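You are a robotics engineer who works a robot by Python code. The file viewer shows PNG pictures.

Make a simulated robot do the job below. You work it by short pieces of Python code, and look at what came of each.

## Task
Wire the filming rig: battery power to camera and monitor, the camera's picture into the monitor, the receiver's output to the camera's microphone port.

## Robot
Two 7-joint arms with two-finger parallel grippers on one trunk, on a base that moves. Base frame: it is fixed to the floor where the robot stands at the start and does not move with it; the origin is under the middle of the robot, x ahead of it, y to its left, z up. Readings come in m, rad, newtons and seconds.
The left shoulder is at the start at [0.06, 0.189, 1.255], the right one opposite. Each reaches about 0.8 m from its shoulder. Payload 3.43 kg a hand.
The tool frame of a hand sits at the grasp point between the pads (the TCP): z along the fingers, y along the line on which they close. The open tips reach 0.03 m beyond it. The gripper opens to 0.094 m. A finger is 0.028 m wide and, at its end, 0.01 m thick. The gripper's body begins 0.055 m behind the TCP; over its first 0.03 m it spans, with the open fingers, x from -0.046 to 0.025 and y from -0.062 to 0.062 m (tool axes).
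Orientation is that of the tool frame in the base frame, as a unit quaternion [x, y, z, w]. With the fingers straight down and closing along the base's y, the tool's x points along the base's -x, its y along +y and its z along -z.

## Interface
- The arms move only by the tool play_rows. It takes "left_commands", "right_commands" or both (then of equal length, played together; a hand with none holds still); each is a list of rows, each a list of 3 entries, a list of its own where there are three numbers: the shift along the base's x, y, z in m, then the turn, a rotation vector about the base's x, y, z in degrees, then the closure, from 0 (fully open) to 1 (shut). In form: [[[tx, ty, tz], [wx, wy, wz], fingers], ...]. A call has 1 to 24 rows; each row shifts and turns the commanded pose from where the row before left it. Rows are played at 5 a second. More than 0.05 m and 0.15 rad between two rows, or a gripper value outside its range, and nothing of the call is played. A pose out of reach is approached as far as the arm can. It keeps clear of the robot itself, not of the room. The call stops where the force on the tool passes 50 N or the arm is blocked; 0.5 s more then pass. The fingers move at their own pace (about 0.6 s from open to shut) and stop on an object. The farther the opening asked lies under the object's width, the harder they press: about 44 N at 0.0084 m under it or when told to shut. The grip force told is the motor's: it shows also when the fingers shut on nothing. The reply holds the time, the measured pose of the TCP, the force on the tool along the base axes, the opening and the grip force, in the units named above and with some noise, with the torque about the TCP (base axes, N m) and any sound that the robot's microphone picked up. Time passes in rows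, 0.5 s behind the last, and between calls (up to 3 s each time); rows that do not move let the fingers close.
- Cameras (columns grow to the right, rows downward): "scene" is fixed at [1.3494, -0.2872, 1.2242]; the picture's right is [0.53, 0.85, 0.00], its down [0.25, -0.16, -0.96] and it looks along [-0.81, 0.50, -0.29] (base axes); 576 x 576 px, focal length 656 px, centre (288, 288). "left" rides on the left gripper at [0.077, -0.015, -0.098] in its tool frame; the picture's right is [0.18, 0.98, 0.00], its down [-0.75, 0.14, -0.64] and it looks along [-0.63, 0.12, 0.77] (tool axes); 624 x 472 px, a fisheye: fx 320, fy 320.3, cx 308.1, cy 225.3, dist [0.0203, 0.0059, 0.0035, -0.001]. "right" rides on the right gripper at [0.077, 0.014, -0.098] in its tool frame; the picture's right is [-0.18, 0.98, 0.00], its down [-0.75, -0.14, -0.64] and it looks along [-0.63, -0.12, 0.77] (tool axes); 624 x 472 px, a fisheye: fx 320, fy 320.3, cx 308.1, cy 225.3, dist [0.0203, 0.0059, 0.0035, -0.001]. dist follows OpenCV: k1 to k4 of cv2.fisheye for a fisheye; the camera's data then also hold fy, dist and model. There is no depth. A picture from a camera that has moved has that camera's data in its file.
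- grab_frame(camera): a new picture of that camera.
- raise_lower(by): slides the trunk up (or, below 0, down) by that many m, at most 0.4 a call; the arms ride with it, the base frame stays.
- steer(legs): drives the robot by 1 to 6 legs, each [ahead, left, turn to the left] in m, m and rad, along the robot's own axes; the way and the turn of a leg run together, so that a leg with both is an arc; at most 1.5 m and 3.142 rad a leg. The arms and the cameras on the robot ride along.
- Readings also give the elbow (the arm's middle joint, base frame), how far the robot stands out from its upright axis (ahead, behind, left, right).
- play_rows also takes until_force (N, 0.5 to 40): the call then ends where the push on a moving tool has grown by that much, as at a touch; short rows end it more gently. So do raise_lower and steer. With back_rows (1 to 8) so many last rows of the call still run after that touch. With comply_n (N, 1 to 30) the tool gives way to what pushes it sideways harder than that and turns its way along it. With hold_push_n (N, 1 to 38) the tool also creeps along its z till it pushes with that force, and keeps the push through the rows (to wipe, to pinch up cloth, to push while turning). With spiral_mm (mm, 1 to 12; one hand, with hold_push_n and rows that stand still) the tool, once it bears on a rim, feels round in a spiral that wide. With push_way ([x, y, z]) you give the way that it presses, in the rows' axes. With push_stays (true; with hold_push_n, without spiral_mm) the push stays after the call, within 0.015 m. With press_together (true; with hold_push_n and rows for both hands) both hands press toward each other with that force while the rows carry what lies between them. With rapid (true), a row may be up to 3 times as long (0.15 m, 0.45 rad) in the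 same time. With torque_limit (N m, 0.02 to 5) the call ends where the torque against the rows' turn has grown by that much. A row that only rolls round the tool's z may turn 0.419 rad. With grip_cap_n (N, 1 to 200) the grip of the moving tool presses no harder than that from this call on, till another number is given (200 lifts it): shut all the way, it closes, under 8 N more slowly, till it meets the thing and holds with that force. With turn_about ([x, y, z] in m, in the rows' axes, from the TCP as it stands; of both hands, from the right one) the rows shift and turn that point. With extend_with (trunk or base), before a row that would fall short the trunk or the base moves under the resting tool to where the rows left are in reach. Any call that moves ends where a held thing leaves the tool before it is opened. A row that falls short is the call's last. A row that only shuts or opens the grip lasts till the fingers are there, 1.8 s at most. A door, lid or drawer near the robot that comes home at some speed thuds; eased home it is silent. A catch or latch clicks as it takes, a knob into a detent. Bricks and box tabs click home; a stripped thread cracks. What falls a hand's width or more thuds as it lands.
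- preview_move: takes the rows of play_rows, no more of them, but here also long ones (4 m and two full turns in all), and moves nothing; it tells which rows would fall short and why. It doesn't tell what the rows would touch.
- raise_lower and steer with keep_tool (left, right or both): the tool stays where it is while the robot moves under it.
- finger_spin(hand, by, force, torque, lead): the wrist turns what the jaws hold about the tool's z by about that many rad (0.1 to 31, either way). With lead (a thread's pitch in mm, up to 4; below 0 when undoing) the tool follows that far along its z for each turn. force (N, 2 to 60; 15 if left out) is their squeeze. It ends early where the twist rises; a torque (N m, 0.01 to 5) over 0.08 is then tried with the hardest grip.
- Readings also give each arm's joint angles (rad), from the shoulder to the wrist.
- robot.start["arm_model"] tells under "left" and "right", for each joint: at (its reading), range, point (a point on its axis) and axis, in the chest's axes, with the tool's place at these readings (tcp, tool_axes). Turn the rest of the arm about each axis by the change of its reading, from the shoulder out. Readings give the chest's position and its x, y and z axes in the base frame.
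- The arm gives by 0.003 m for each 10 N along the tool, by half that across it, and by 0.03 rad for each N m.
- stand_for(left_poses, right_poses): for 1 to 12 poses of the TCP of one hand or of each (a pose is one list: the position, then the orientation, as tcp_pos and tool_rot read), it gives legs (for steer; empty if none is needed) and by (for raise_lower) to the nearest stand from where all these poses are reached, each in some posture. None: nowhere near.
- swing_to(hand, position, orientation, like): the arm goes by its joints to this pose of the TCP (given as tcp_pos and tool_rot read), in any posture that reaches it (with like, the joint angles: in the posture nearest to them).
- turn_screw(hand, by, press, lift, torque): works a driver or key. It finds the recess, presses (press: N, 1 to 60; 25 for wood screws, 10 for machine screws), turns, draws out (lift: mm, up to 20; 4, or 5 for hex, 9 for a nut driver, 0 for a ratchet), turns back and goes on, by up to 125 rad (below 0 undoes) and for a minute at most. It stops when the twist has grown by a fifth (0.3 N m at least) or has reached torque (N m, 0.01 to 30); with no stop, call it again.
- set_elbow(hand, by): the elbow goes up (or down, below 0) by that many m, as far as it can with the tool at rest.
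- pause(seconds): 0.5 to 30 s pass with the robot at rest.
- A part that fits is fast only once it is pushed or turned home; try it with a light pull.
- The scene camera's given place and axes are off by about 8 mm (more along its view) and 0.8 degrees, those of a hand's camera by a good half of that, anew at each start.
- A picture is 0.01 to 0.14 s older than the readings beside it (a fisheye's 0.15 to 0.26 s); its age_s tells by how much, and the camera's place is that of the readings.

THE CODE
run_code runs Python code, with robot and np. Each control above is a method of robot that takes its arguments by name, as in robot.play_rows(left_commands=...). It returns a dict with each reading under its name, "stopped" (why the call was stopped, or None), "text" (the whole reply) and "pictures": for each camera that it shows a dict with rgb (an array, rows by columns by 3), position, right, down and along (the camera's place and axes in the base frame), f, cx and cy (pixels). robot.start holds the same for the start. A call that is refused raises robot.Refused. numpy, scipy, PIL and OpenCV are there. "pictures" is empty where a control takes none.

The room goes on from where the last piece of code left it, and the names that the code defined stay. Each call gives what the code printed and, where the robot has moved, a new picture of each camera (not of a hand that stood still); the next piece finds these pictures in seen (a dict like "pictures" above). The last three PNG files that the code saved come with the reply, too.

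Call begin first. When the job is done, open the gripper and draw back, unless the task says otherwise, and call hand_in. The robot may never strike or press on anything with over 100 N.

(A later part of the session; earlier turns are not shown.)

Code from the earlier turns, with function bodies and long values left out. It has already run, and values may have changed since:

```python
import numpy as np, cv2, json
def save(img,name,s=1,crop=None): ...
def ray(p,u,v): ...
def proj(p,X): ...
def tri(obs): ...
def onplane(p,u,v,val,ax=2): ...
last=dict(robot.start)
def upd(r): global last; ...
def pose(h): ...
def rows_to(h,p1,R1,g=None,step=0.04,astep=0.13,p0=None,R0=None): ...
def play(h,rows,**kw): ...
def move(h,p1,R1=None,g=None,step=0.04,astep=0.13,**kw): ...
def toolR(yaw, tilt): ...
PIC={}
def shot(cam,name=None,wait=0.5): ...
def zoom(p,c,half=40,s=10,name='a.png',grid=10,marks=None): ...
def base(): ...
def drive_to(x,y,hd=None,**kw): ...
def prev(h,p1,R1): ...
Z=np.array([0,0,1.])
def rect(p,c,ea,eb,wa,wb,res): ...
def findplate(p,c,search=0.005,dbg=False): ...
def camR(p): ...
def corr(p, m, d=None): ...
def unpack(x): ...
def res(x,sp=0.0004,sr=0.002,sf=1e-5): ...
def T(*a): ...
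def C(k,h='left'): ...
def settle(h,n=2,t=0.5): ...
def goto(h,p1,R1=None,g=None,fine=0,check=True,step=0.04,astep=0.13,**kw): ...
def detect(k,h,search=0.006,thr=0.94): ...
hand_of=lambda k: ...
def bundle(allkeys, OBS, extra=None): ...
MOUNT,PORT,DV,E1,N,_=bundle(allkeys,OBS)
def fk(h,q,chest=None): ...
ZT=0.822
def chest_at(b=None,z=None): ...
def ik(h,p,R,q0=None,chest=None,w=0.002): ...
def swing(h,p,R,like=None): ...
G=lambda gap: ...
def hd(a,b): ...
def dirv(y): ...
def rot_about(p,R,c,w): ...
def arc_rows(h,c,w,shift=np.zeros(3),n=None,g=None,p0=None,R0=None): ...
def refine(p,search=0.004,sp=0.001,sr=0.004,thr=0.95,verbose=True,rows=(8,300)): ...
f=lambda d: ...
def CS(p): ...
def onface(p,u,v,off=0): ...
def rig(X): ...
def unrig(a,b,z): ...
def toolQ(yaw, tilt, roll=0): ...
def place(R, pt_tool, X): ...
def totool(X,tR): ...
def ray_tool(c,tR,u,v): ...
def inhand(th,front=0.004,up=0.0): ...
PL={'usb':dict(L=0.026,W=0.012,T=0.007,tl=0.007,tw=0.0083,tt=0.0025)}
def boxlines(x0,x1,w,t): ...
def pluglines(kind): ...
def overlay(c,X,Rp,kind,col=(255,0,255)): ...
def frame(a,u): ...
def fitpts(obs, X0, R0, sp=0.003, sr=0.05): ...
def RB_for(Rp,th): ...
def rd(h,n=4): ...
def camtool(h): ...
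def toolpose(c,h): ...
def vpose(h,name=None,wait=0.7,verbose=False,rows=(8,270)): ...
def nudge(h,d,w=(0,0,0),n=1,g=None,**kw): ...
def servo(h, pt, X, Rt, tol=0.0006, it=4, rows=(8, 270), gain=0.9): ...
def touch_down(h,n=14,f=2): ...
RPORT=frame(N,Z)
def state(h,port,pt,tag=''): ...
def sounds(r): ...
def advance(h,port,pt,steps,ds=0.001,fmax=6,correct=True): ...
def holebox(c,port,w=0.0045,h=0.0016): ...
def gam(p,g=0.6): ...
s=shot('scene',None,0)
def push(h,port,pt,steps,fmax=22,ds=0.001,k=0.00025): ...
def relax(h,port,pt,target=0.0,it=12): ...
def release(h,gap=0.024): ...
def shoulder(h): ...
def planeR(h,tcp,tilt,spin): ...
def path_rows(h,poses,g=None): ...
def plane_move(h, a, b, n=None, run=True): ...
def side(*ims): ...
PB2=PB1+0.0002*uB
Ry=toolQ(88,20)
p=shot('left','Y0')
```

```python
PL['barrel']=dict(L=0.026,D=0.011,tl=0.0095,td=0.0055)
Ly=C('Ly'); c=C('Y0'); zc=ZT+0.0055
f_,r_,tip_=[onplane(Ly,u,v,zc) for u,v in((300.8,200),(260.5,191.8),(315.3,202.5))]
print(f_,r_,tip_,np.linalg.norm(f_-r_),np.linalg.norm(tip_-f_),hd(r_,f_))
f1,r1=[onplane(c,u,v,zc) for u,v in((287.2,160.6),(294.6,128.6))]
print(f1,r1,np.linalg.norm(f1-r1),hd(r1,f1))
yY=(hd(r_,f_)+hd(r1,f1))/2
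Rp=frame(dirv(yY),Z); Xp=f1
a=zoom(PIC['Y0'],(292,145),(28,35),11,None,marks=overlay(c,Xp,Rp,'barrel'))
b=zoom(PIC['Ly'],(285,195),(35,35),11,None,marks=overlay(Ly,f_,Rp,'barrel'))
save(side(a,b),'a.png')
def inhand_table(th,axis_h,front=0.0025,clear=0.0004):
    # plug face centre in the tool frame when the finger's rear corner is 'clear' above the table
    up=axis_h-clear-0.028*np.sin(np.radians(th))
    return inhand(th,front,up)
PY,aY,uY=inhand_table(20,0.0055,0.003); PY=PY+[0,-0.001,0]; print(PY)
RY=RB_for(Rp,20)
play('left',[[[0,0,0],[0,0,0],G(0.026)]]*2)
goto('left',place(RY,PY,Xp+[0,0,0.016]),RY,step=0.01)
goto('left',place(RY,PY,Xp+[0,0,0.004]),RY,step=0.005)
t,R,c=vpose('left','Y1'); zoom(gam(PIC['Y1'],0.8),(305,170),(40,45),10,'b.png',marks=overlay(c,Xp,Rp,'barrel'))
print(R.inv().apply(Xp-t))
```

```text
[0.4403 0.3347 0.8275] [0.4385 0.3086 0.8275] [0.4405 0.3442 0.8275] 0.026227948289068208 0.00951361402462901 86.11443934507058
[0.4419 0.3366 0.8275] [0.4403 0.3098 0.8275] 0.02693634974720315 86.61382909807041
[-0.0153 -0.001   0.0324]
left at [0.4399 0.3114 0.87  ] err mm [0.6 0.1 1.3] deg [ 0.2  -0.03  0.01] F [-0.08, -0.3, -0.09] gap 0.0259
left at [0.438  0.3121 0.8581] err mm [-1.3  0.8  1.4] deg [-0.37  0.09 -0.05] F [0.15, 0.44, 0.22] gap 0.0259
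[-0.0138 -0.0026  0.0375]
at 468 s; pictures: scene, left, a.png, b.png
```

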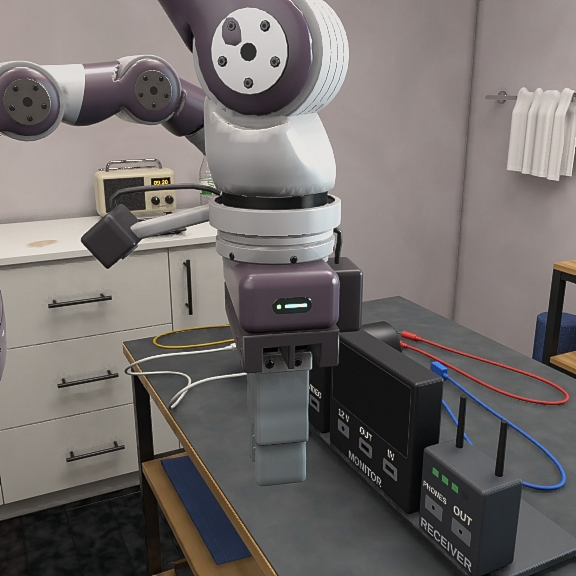

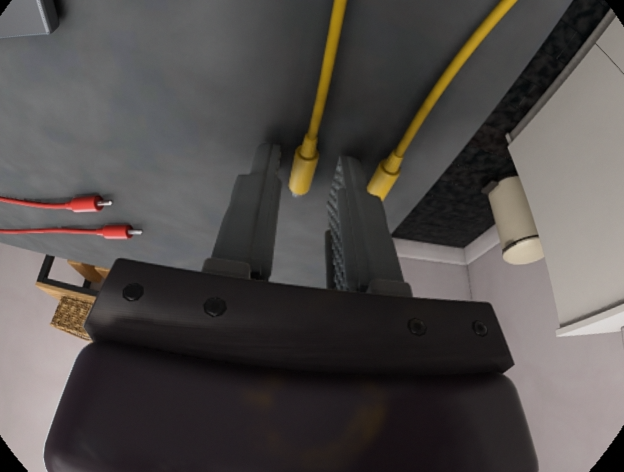

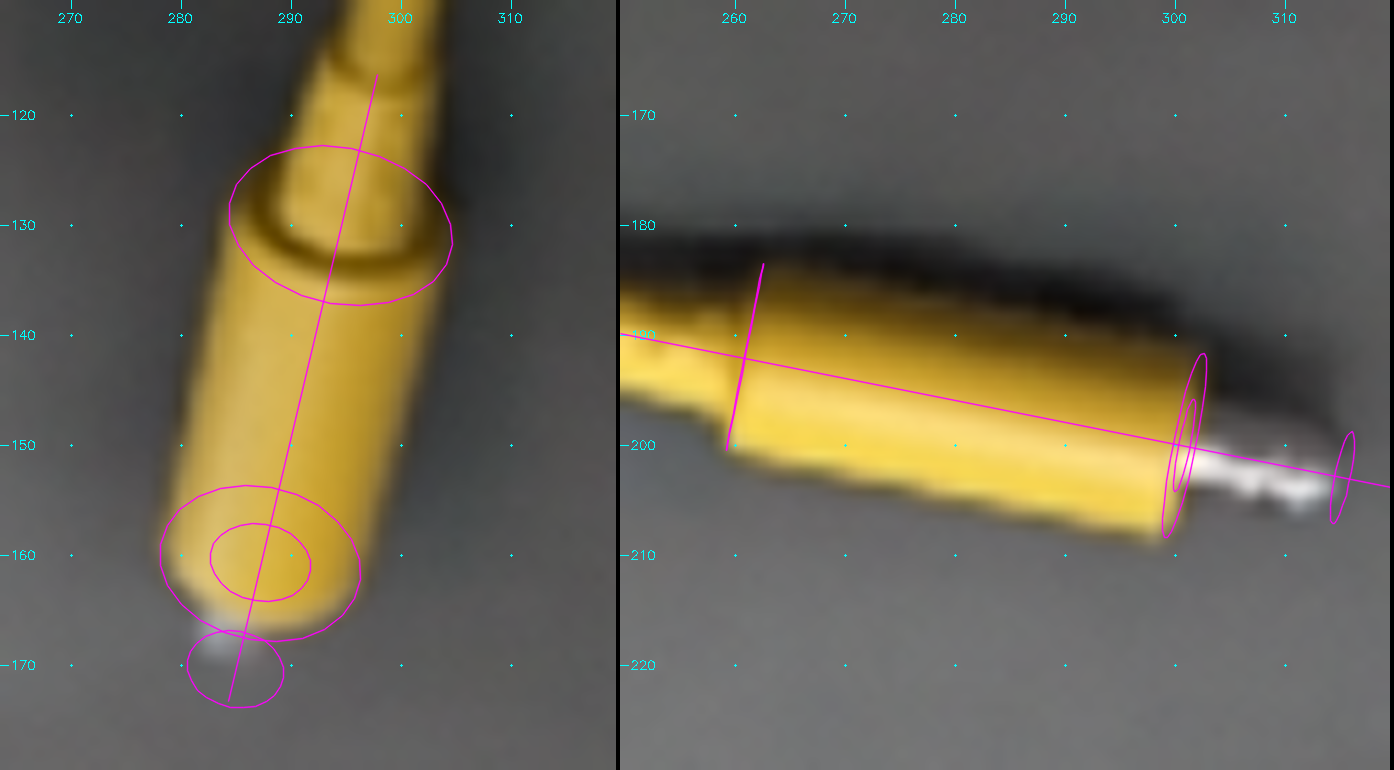

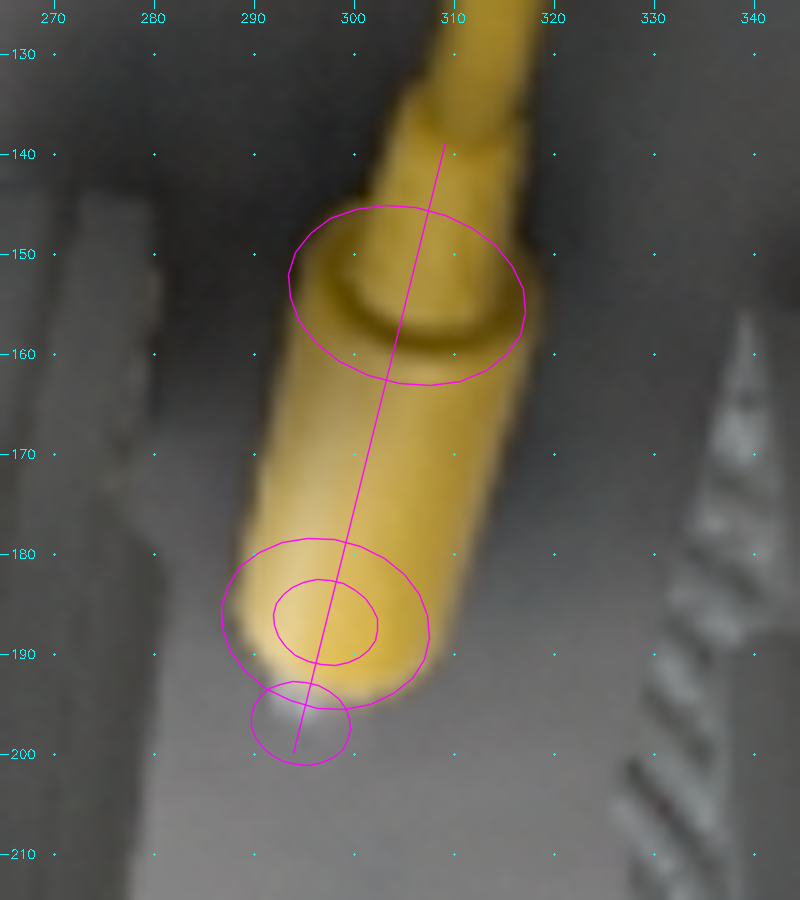

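```python
nudge('left',R.apply([0,-0.0011,0]))
t,R,c=touch_down('left')
play('left',[[[0,0,0.0004],[0,0,0],G(0.016)],[[0,0,0],[0,0,0],G(0.016)]])
t,R,c=vpose('left','Y2'); print(R.inv().apply(Xp-t),PY,np.degrees((R*RY.inv()).as_rotvec()))
play('left',[[[0,0,0],[0,0,0],1.0]]*3); settle('left',1); print(last['left_finger_gap'],last['left_grip_force'],last['left_mean force'])
t,R,c=vpose('left','Y3',0)
PYm=R.inv().apply(Xp-0.0007*dirv(yY)-t); PYm[1]=-0.001; RYm=R.inv()*Rp; print(PYm)
nudge('left',[0,0,0.02],n=4)
t,R,c=vpose('left','Y4'); print(last['left_finger_gap'])
save(side(*[zoom(gam(PIC[k],0.7),(305,178),(22,38),10,None,marks=overlay(C(k),toolpose(C(k),'left')[0]+toolpose(C(k),'left')[1].apply(PYm),toolpose(C(k),'left')[1]*frame(aY,uY),'barrel')) for k in('Y2','Y3','Y4')]),'a.png')
```

```text
STOPPED: stopped in row 8 (left hand): the force on the tool changed by as much as was asked; the commanded pose now lies on the row's line, as far along as the tool got
down at [0.4397 0.3109 0.8531] [-0.07, -0.08, 0.25]
[-0.0157  0.0002  0.0339] [-0.0153 -0.001   0.0324] [0.1041 0.0013 0.037 ]
0.0092 43.8 [-0.52, -0.03, -0.23]
[-0.0149 -0.001   0.0336]
0.0092
at 477 s; pictures: scene, left, a.png
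```

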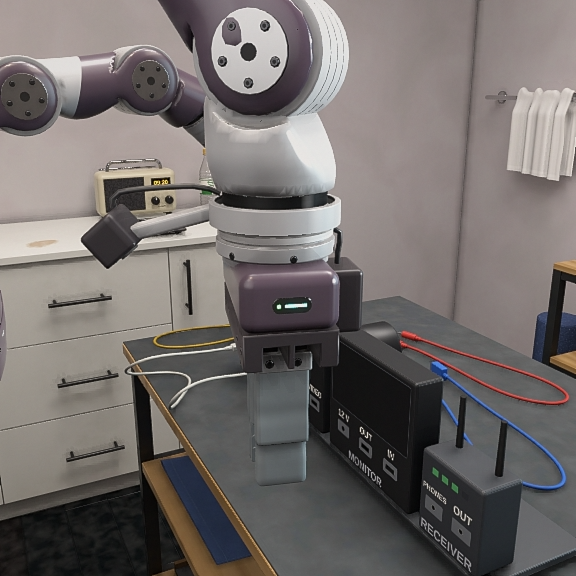

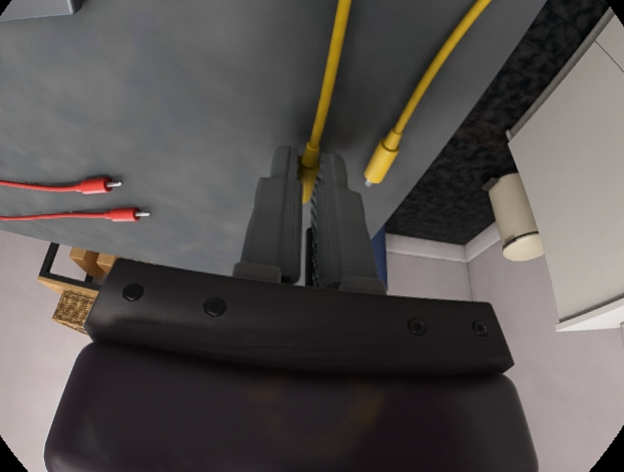

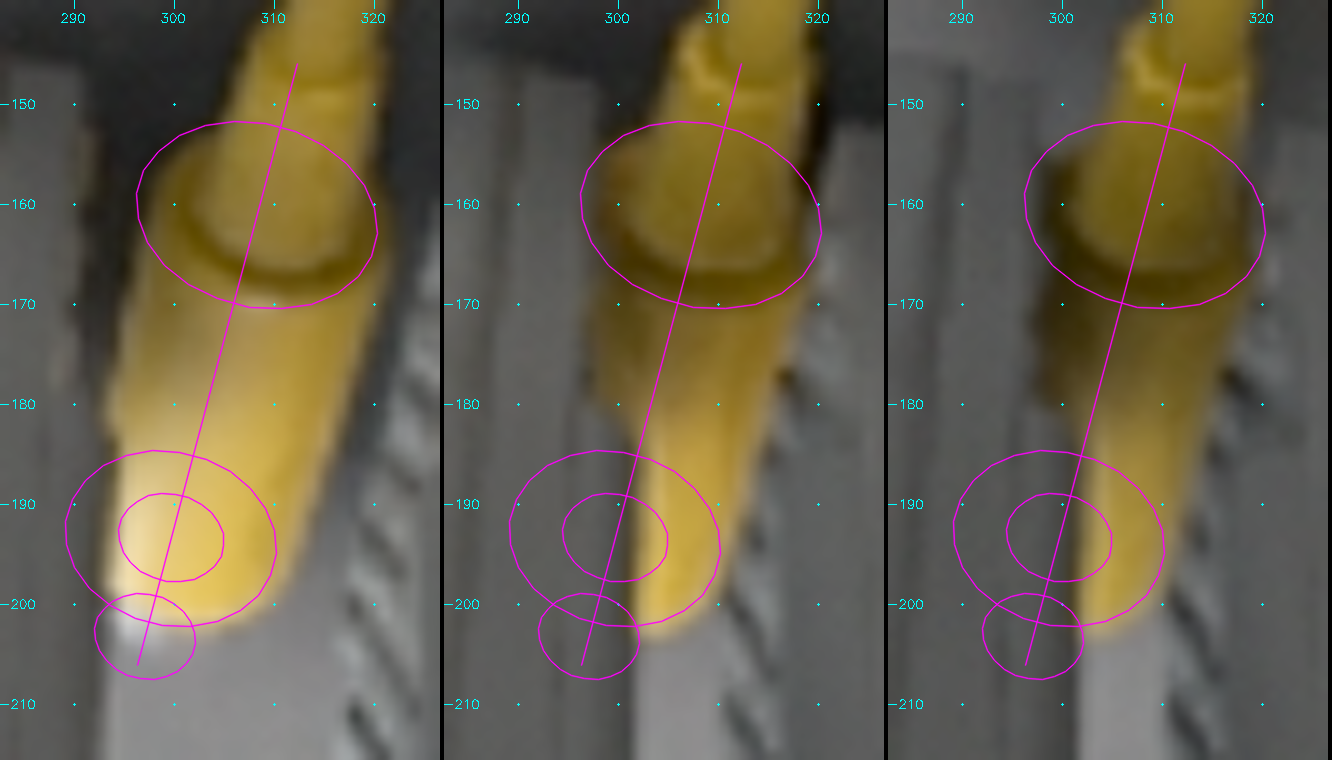

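```python
goto('left',[0.455,0.25,0.97],RY,step=0.015)
goto('right',[0.96,-0.10,1.06],toolQ(85,5))
drive_to(0.625,-0.52)
print(pose('left')[0])
s=shot('scene',None,0); save(s['rgb'],'a.png',3,(60,240,360,460))
drive_to(0.80,-0.535)
print(pose('left')[0],pose('right')[0])
s=shot('scene',None,0); save(s['rgb'],'b.png',3,(60,240,360,460))
```

```text
left at [0.4545 0.2504 0.9694] err mm [-0.5  0.4 -0.6] deg [ 0.12 -0.1  -0.  ] F [0.25, -0.22, -0.4] gap 0.0092
right at [ 0.9592 -0.1007  1.0587] err mm [-0.8 -0.7 -1.3] deg [ 0.03  0.06 -0.19] F [0.36, 0.18, -0.23] gap 0.0161
base [ 0.6267 -0.5166  1.482 ] 84.9 None [0.616, 0.259, 0.277, 0.361]
[0.4529 0.0944 0.9697]
base [ 0.799  -0.5338  1.481 ] 84.9 None [0.615, 0.26, 0.275, 0.363]
[0.6274 0.0743 0.9699] [ 1.1352 -0.2751  1.0575]
at 485 s; pictures: scene, right, left, a.png, b.png
```

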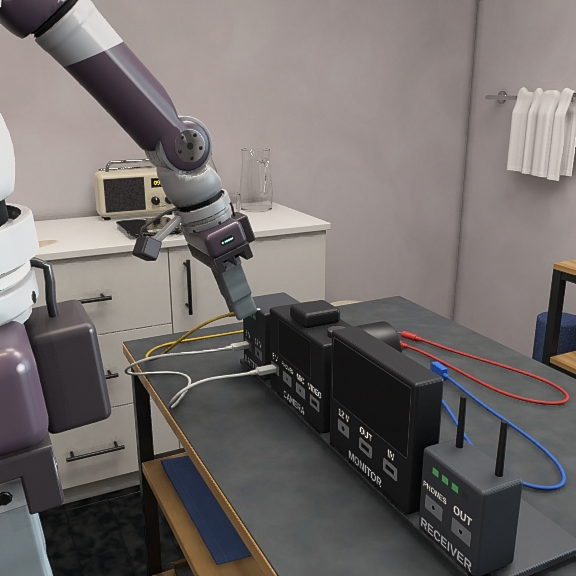

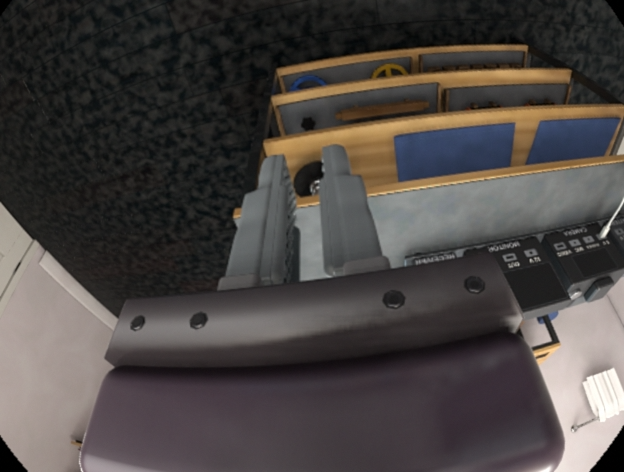

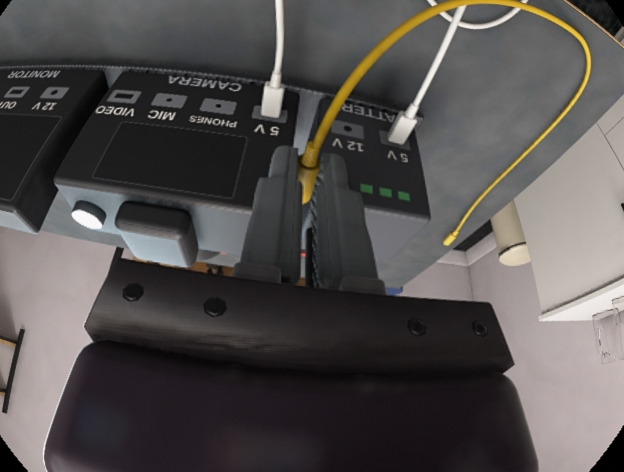

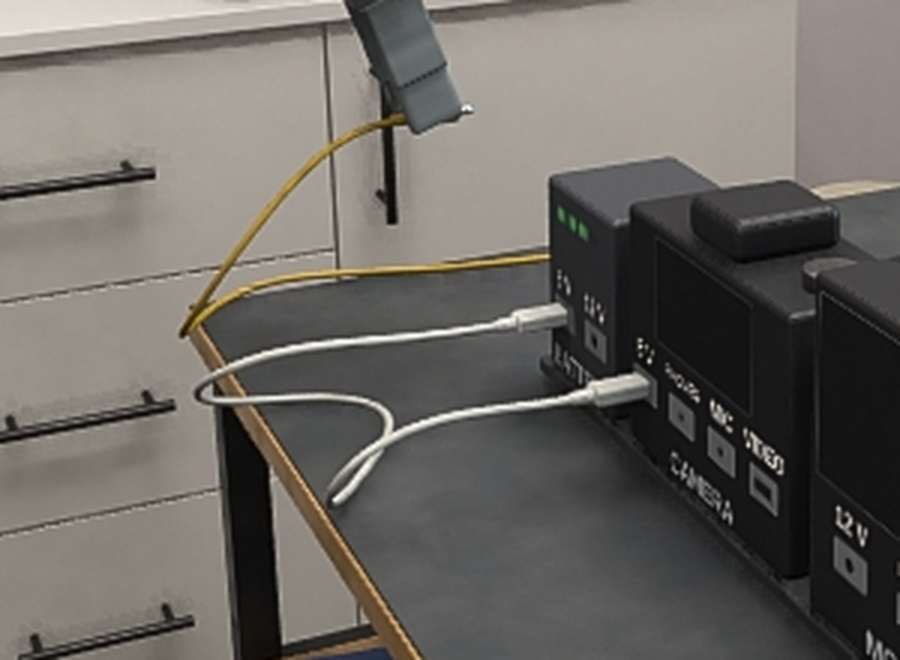

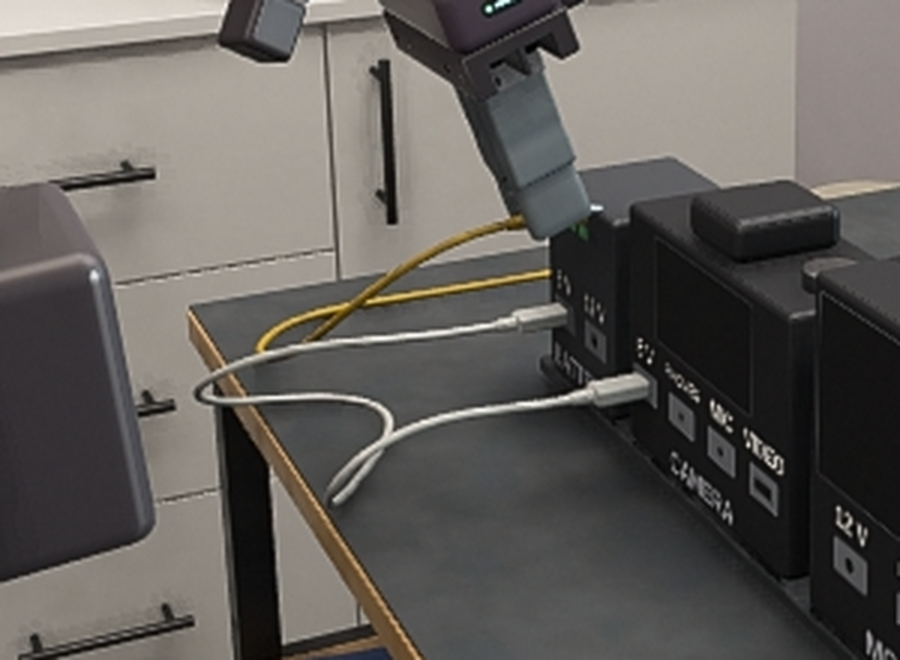

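```python
RIY=RPORT*RYm.inv()
goto('left',place(RIY,PYm,unrig(0.09,-0.06,0.95)),RIY,step=0.012)
goto('left',place(RIY,PYm,unrig(0.265,-0.06,0.93)),RIY,step=0.012); print(last['left_mean force'])
s=shot('scene',None,0); save(s['rgb'],'b.png',3,(100,260,400,480))
goto('left',place(RIY,PYm,PORT['M12']-0.03*N),RIY,step=0.012); print(last['left_joint angles'])
t,R,c=vpose('left','Y5',verbose=True)
zoom(gam(PIC['Y5'],0.7),(305,190),(35,45),10,'a.png',marks=overlay(c,t+R.apply(PYm),R*RYm,'barrel')+holebox(c,'M12',0.003,0.003))
```

```text
left at [0.6402 0.0311 0.9773] err mm [-2.8  1.4  0.9] deg [-0.08  0.07  0.19] F [-0.12, 0.05, 0.11] gap 0.0092
left at [0.8191 0.0138 0.9557] err mm [ 1.8 -0.7 -0.7] deg [ 0.   -0.26 -0.28] F [-0.08, 0.09, -0.24] gap 0.0092
[-0.08, 0.09, -0.24]
left at [0.8255 0.0428 0.894 ] err mm [-1.2 -1.  -0.3] deg [0.19 0.26 0.47] F [-0.22, -0.03, -0.5] gap 0.0092
[-0.351, 0.913, 0.248, 1.332, -0.382, 0.342, 0.702]
refine ['B12', 'CPH', 'CMIC', 'CVID', 'MOUT', 'MIN', 'RPH', 'ROUT'] d mm [-0.31  0.51 -0.05] deg [ 0.04  0.04 -0.06] rms 0.04
at 494 s; pictures: scene, left, b.png, a.png
```

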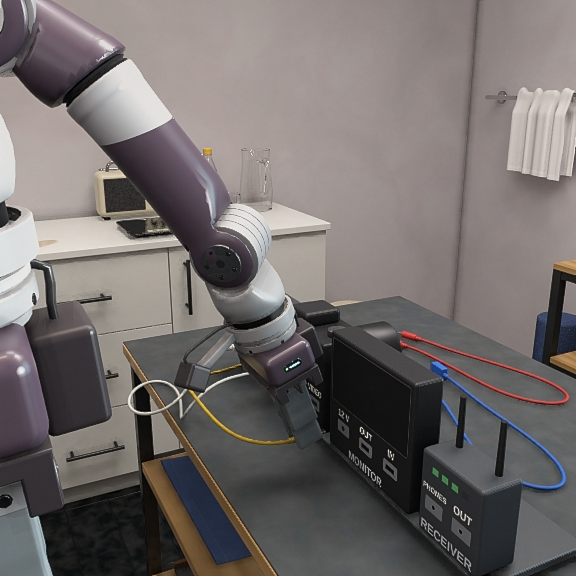

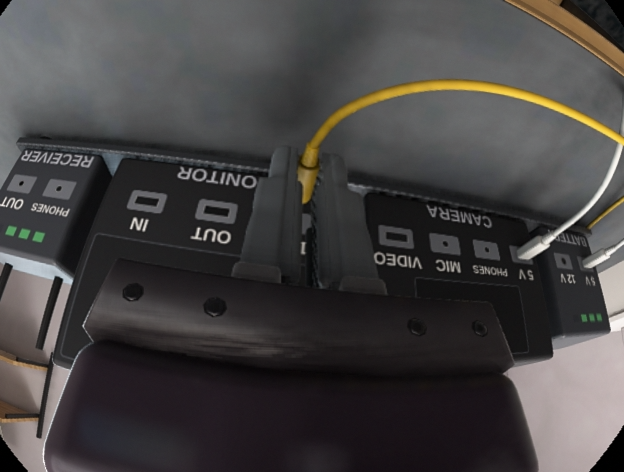

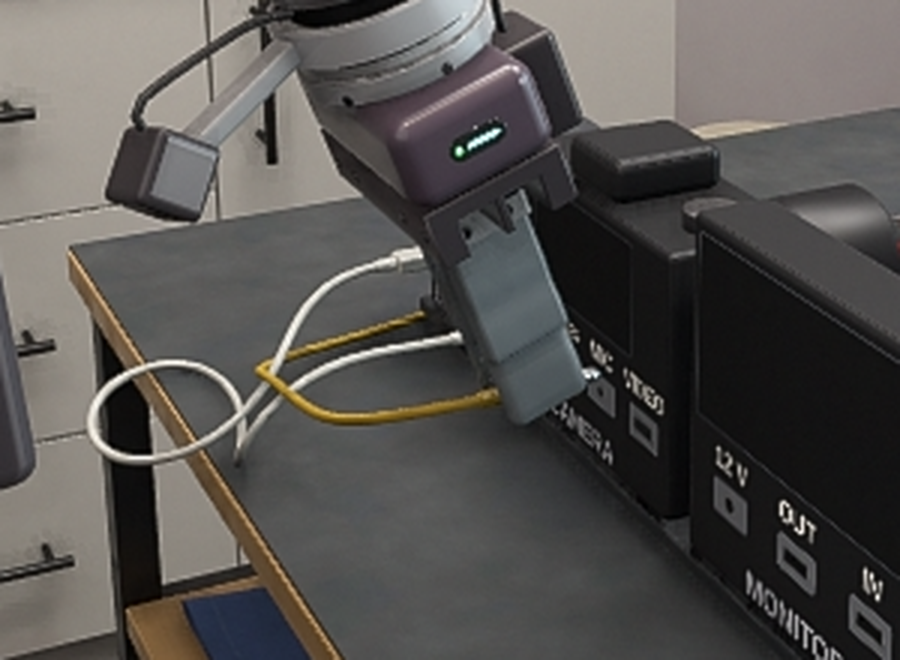

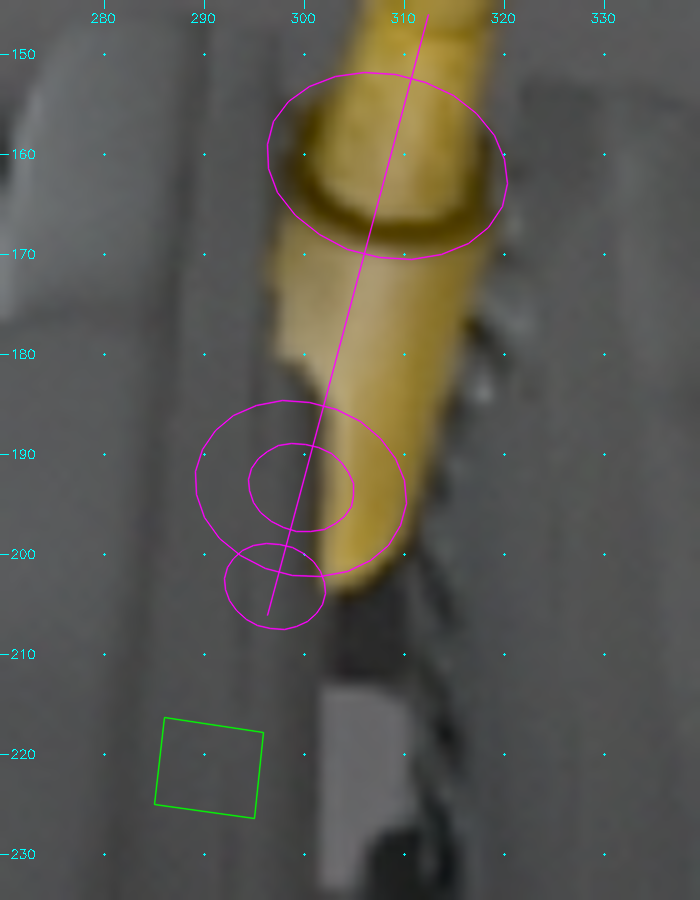

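```python
PY1=PYm+RYm.apply([0.0003,0.0002,0.0004])
servo('left',PY1,PORT['M12']-0.018*N,RIY,it=3)
t,R,c=vpose('left','Y6',verbose=True)
ss=[shot('scene',None,0.5) for i in range(4)]; s=dict(ss[0]); s['rgb']=np.mean([q['rgb'] for q in ss],0).astype(np.uint8)
cs=CS(s)
zoom(gam(s,0.7),proj(cs,PORT['M12']-0.015*N),(28,22),18,'a.png',marks=overlay(cs,t+R.apply(PY1),R*RYm,'barrel')+holebox(cs,'M12',0.003,0.003))
```

```text
servo err mm [ 2.12 12.12 -0.69] deg [-0.13 -0.2  -0.25] vis
 servo err mm [ 0.04  1.72 -0.04] deg [-0.16  0.38  0.3 ] vis
 servo err mm [ 0.03 -0.04 -0.02] deg [ 0.09 -0.37 -0.19] vis
refine ['B12', 'CPH', 'CMIC', 'CVID', 'MOUT', 'MIN', 'RPH'] d mm [-0.03  0.83  0.24] deg [ 0.09 -0.16 -0.03] rms 0.06
at 501 s; pictures: scene, left, a.png
```

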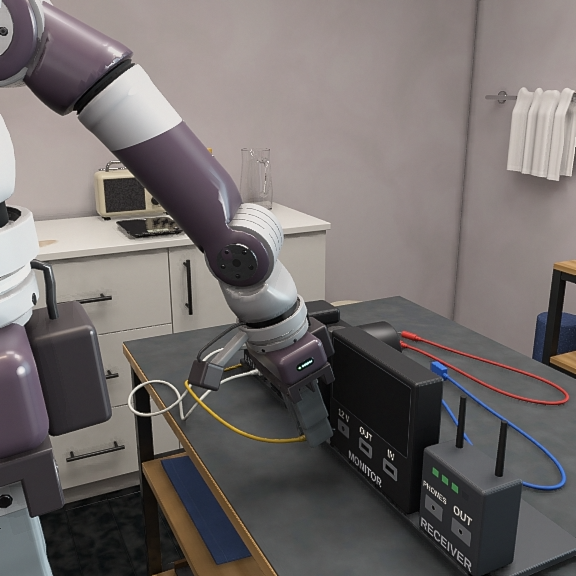

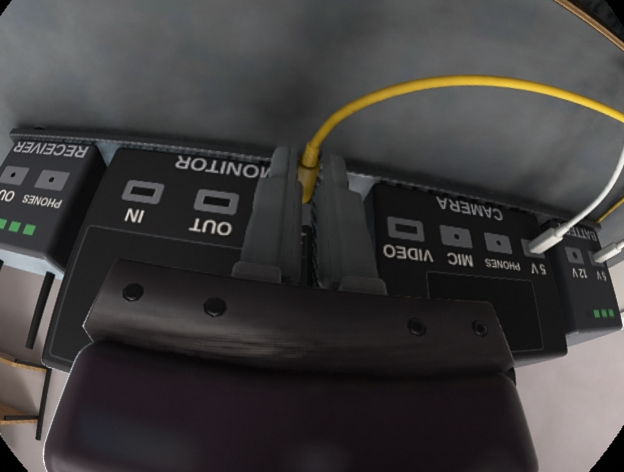

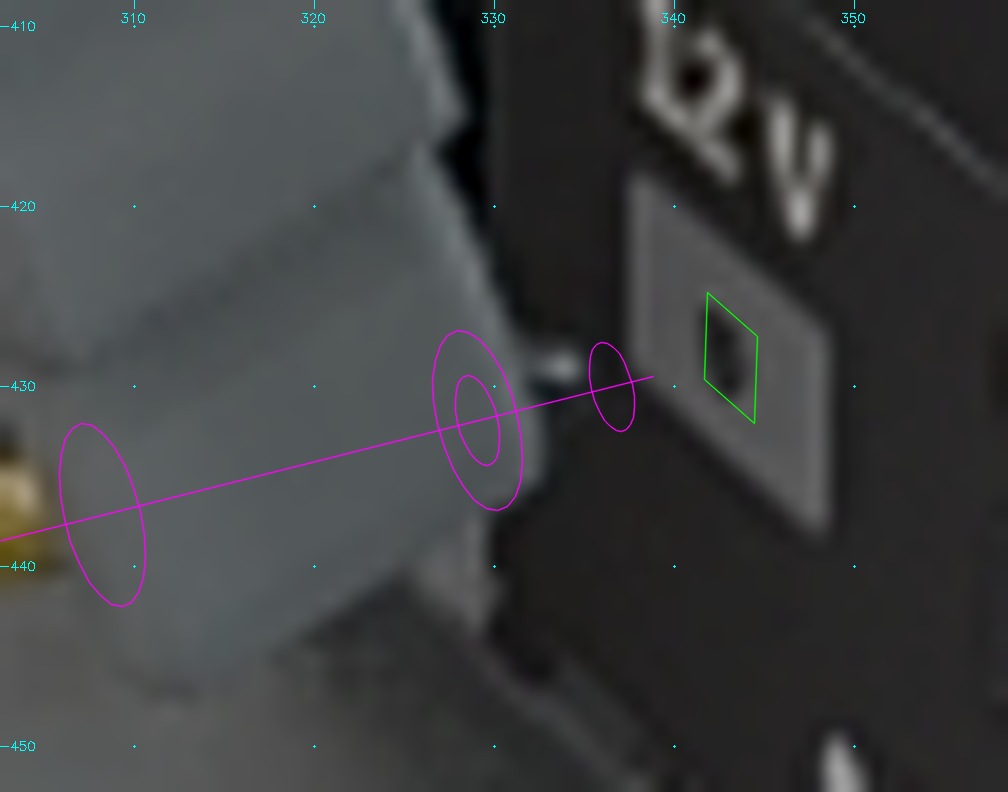

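```python
def advance(h,port,pt,steps,ds=0.001,fmax=6,free=-0.0065):
    X,F,c=state(h,port,pt,'start')
    for i in range(steps):
        d=ds*N
        if X[1]<free and np.linalg.norm(F)<1.5: d=d-0.4*(X[0]*E1+X[2]*Z)
        r=nudge(h,d); sounds(r)
        X,F,c=state(h,port,pt,str(i))
        if np.linalg.norm(F)>fmax or r['stopped']: break
    return X,F,c
X,F,c=advance('left','M12',PY1,16,fmax=6,free=-0.009)
print(last['left_ft_torque'])
```

```text
start lat -0.03 depth -17.96 up 0.00 mm | F lat 0.0 n -0.1 up 0.0 | gap 0.0092 
0 lat 0.58 depth -17.00 up 0.02 mm | F lat 0.0 n 0.1 up 0.2 | gap 0.0092 
1 lat -0.09 depth -16.49 up -0.04 mm | F lat -0.0 n 0.1 up -0.0 | gap 0.0092 
2 lat -0.23 depth -14.93 up -0.20 mm | F lat 0.1 n 0.3 up -0.1 | gap 0.0092 
3 lat 0.41 depth -13.99 up -0.23 mm | F lat -0.3 n -0.1 up -0.1 | gap 0.0092 
4 lat 0.15 depth -12.60 up -0.28 mm | F lat 0.0 n -0.2 up -0.1 | gap 0.0092 
5 lat -0.36 depth -12.01 up 0.64 mm | F lat -0.1 n -0.1 up 0.1 | gap 0.0092 
6 lat 0.28 depth -11.06 up 0.63 mm | F lat -0.3 n -0.3 up -0.1 | gap 0.0092 
7 lat -0.42 depth -10.51 up 0.62 mm | F lat -0.3 n -0.1 up 0.0 | gap 0.0092 
8 lat -0.21 depth -8.24 up -0.43 mm | F lat -0.2 n -0.1 up -0.4 | gap 0.0092 
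9 lat -0.32 depth -7.30 up -0.92 mm | F lat 0.6 n -0.9 up -1.3 | gap 0.0092 
10 lat -0.32 depth -7.25 up -0.91 mm | F lat 0.2 n -1.2 up -1.3 | gap 0.0092 
11 lat -0.33 depth -6.54 up -0.95 mm | F lat 0.7 n -2.2 up -0.3 | gap 0.0092 
12 lat -0.34 depth -6.13 up -0.94 mm | F lat 0.7 n -3.2 up -0.2 | gap 0.0092 
13 lat -0.30 depth -5.30 up -0.95 mm | F lat -0.3 n -4.3 up -0.1 | gap 0.0092 
14 lat -0.30 depth -4.53 up -0.93 mm | F lat -0.4 n -5.2 up -0.2 | gap 0.0092 
15 lat -0.28 depth -3.86 up -0.92 mm | F lat -1.3 n -7.5 up -0.3 | gap 0.0092 
[-0.19, 0.05, 0.04]
at 520 s; pictures: scene, left
```

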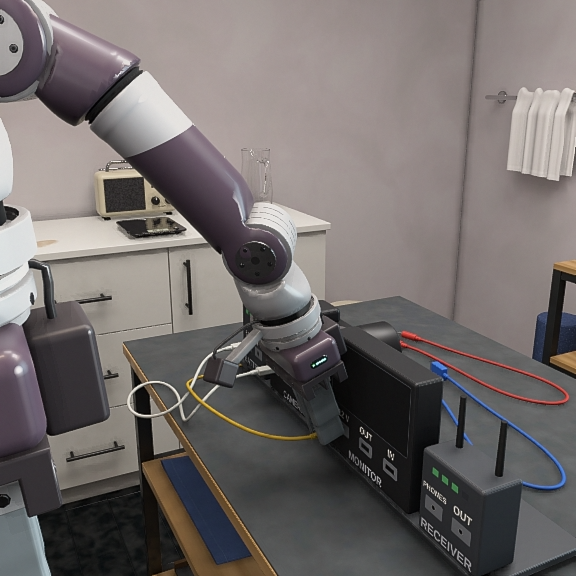

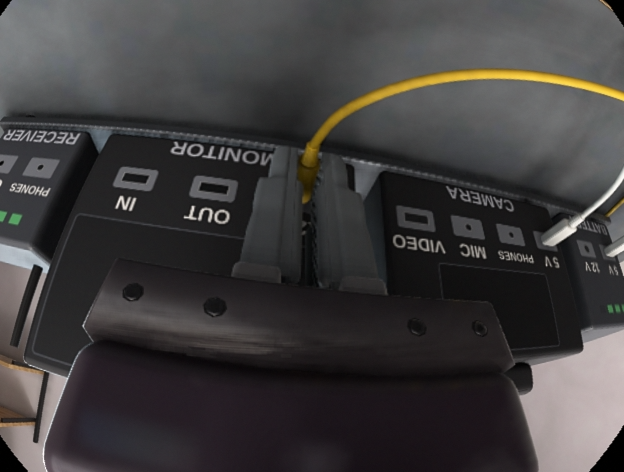

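```python
X,F,c=push('left','M12',PY1,12,fmax=16)
print(last['left_ft_torque'])
t,R,c=vpose('left','Y7',0)
save(side(*[zoom(gam(PIC[k],0.6),(305,182),(22,38),10,None) for k in('Y6','Y7')]),'a.png')
```

```text
start lat -0.27 depth -3.86 up -0.92 mm | F lat -1.3 n -7.3 up -0.1 | gap 0.0092 
0 lat -0.27 depth -3.64 up -0.91 mm | F lat -1.2 n -8.1 up 0.2 | gap 0.0092 
1 lat -0.29 depth -3.08 up -0.88 mm | F lat -0.2 n -9.3 up 0.3 | gap 0.0092 
2 lat -0.29 depth -2.97 up -0.85 mm | F lat 0.1 n -9.8 up -1.1 | gap 0.0092 
3 lat -0.34 depth -2.67 up -0.87 mm | F lat 1.0 n -10.7 up 0.3 | gap 0.0092 
4 lat -0.31 depth -0.41 up -0.89 mm | F lat 0.8 n -8.5 up 0.9 | gap 0.0092 
  >> heard: snap
5 lat -0.31 depth 0.28 up -0.85 mm | F lat -0.2 n -8.6 up -1.1 | gap 0.0092 
6 lat -0.30 depth 1.60 up -0.85 mm | F lat -0.5 n -9.3 up -1.3 | gap 0.0092 
7 lat -0.30 depth 1.61 up -0.84 mm | F lat -0.5 n -10.7 up -1.1 | gap 0.0092 
8 lat -0.31 depth 1.62 up -0.84 mm | F lat 0.7 n -12.9 up -0.9 | gap 0.0092 
9 lat -0.31 depth 1.63 up -0.83 mm | F lat 0.3 n -14.8 up -0.4 | gap 0.0092 
10 lat -0.30 depth 1.64 up -0.84 mm | F lat -0.7 n -16.8 up 1.4 | gap 0.0092 
[-0.23, -0.01, -0.03]
at 533 s; pictures: scene, left, a.png
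```

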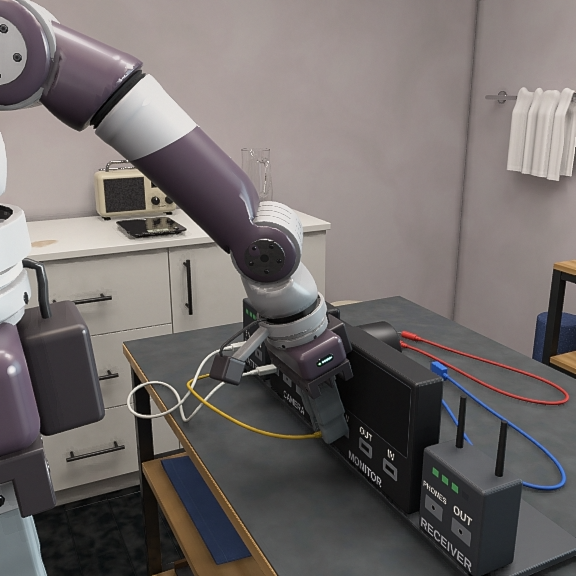

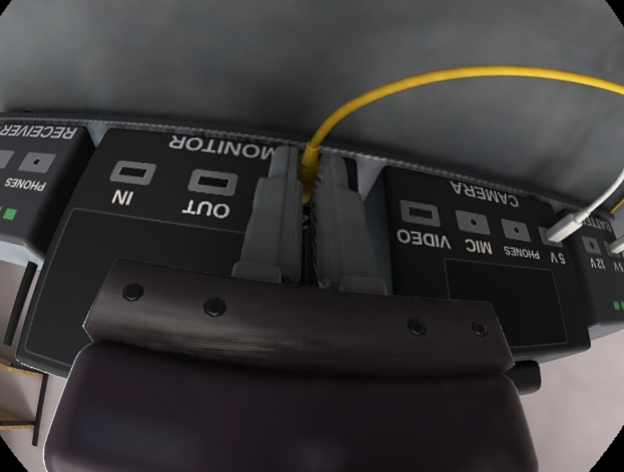

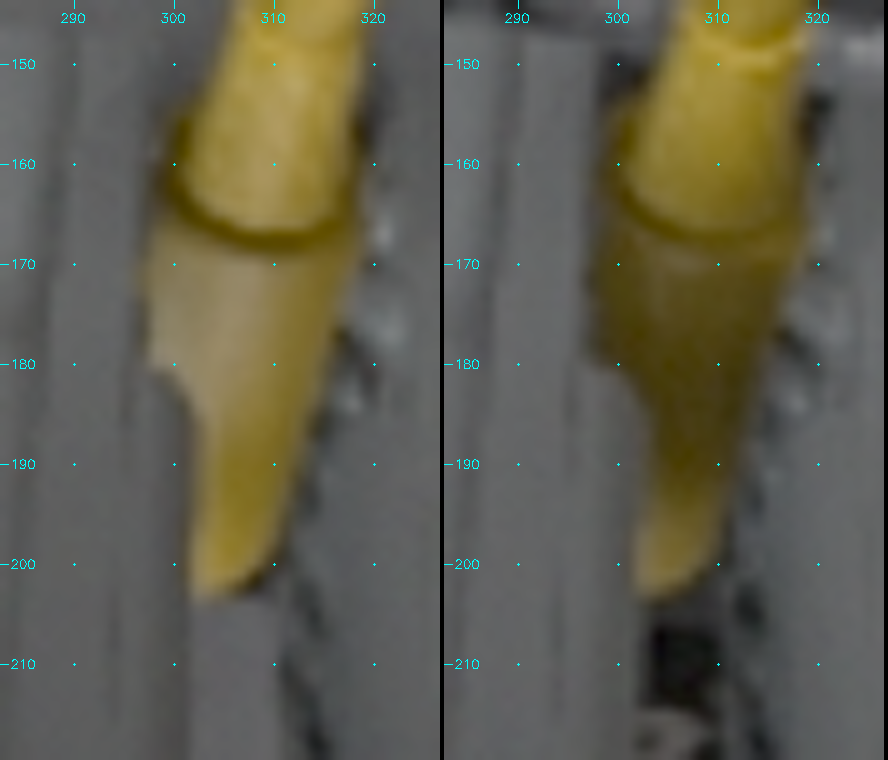

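```python
def finish(h,port,pt,gap=0.024):
    relax(h,port,pt,0)
    print('pull'); relax(h,port,pt,3.0,4)
    relax(h,port,pt,-1.0,4)
    release(h,gap)
finish('left','M12',PY1)
t,R,c=vpose('left','Y8',verbose=True)
a=zoom(gam(PIC['Y8'],0.7),proj(c,PORT['M12']-0.01*N),(30,32),11,None,marks=overlay(c,PORT['M12'],RPORT,'barrel'))
goto('left',place(RIY,PY1,unrig(0.20,-0.10,0.97)),RIY)
s=shot('scene',None,0.5); cs=CS(s)
b=zoom(gam(s,0.7),proj(cs,PORT['M12']-0.012*N),(22,22),16,None,marks=overlay(cs,PORT['M12'],RPORT,'barrel'))
save(side(a,b),'a.png')
```

```text
relax lat -0.30 depth 1.65 up -0.85 mm | F lat -1.1 n -16.8 up 1.2 | gap 0.0092 
relax lat -0.30 depth 1.65 up -0.86 mm | F lat -1.3 n -12.0 up -0.8 | gap 0.0092 
relax lat -0.32 depth 1.64 up -0.86 mm | F lat 0.0 n -9.0 up 0.4 | gap 0.0092 
relax lat -0.32 depth 1.64 up -0.86 mm | F lat 0.5 n -3.4 up -2.3 | gap 0.0092 
relax lat -0.33 depth 1.63 up -0.87 mm | F lat 1.2 n -2.1 up -1.0 | gap 0.0092 
relax lat -0.32 depth 1.63 up -0.87 mm | F lat -0.3 n -2.6 up 0.2 | gap 0.0092 
relax lat -0.31 depth 1.63 up -0.87 mm | F lat -0.8 n -3.4 up -0.1 | gap 0.0092 
relax lat -0.30 depth 1.61 up -0.88 mm | F lat -1.9 n 2.4 up -1.1 | gap 0.0092 
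relax lat -0.31 depth 1.61 up -0.88 mm | F lat -0.3 n 2.5 up -0.4 | gap 0.0092 
relax lat -0.30 depth 1.60 up -0.87 mm | F lat -0.7 n 0.3 up 0.6 | gap 0.0092 
pull
relax lat -0.30 depth 1.60 up -0.88 mm | F lat -0.6 n -0.1 up 0.3 | gap 0.0092 
relax lat -0.31 depth 1.60 up -0.88 mm | F lat 0.1 n 2.4 up -0.2 | gap 0.0092 
relax lat -0.30 depth 1.60 up -0.88 mm | F lat 0.3 n 2.7 up -0.2 | gap 0.0092 
relax lat -0.32 depth 1.59 up -0.88 mm | F lat 2.0 n 1.4 up 0.1 | gap 0.0092 
relax lat -0.33 depth 1.59 up -0.88 mm | F lat 2.0 n -0.8 up -0.2 | gap 0.0092 
relax lat -0.33 depth 1.59 up -0.88 mm | F lat 0.3 n -0.1 up -0.0 | gap 0.0092 
refine ['B12', 'CPH', 'CMIC', 'CVID', 'MOUT', 'MIN', 'RPH', 'ROUT'] d mm [ 0.86 -0.38 -0.54] deg [-0.13 -0.06 -0.  ] rms 0.03
left at [ 0.749  -0.0209  0.9952] err mm [-0.3 -0.9 -0.8] deg [ 0.01 -0.16  0.06] F [-0.03, -0.22, 0.02] gap 0.0235
at 555 s; pictures: scene, left, a.png
```

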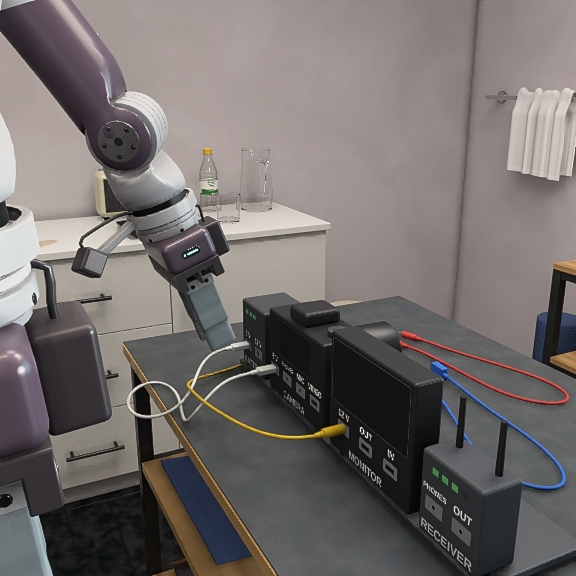

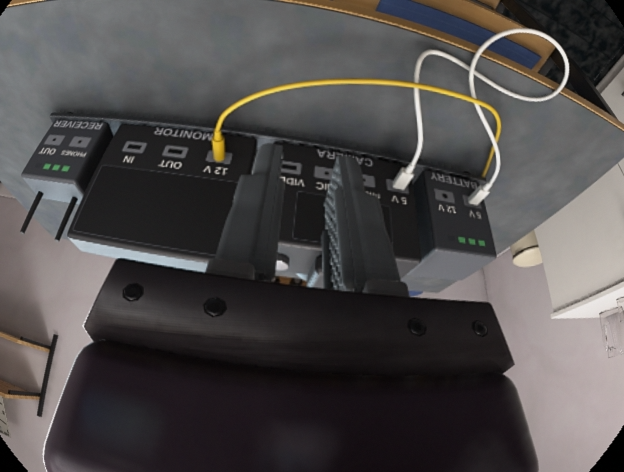

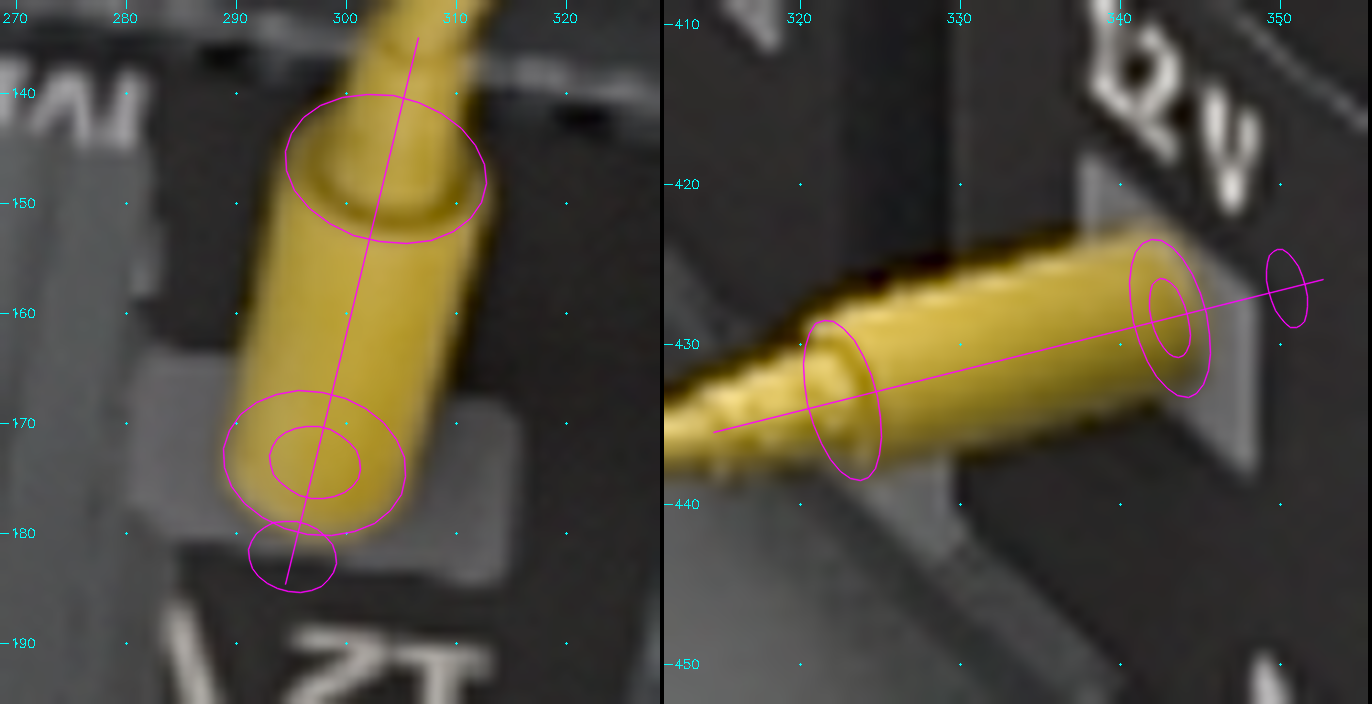

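```python
drive_to(0.66,-0.50)
goto('left',[0.49,0.08,0.98],toolQ(85,10))
goto('left',[0.475,0.17,0.95],toolQ(85,10),g=G(0.06))
print(last['left_joint angles'])
t,R,c=vpose('left','Y9',verbose=True); save(gam(PIC['Y9'],0.8)['rgb'],'a.png',3,(130,0,480,300))
```

```text
base [ 0.6592 -0.5028  1.48  ] 84.8 None [0.531, 0.261, 0.267, 0.362]
left at [0.492  0.0814 0.9806] err mm [2.  1.4 0.6] deg [ 0.23 -0.2  -0.31] F [-0.31, 0.08, -0.41] gap 0.0235
left at [0.4719 0.1697 0.9491] err mm [-3.1 -0.3 -0.9] deg [-0.08  0.26  0.22] F [-0.32, -0.15, -0.19] gap 0.0594
[0.106, 1.15, -0.002, 0.927, 0.016, 0.894, -0.105]
refine ['B12'] d mm [ 0.78 -0.59  0.37] deg [-0.07 -0.16 -0.09] rms 0.01
at 562 s; pictures: scene, right, left, a.png
```

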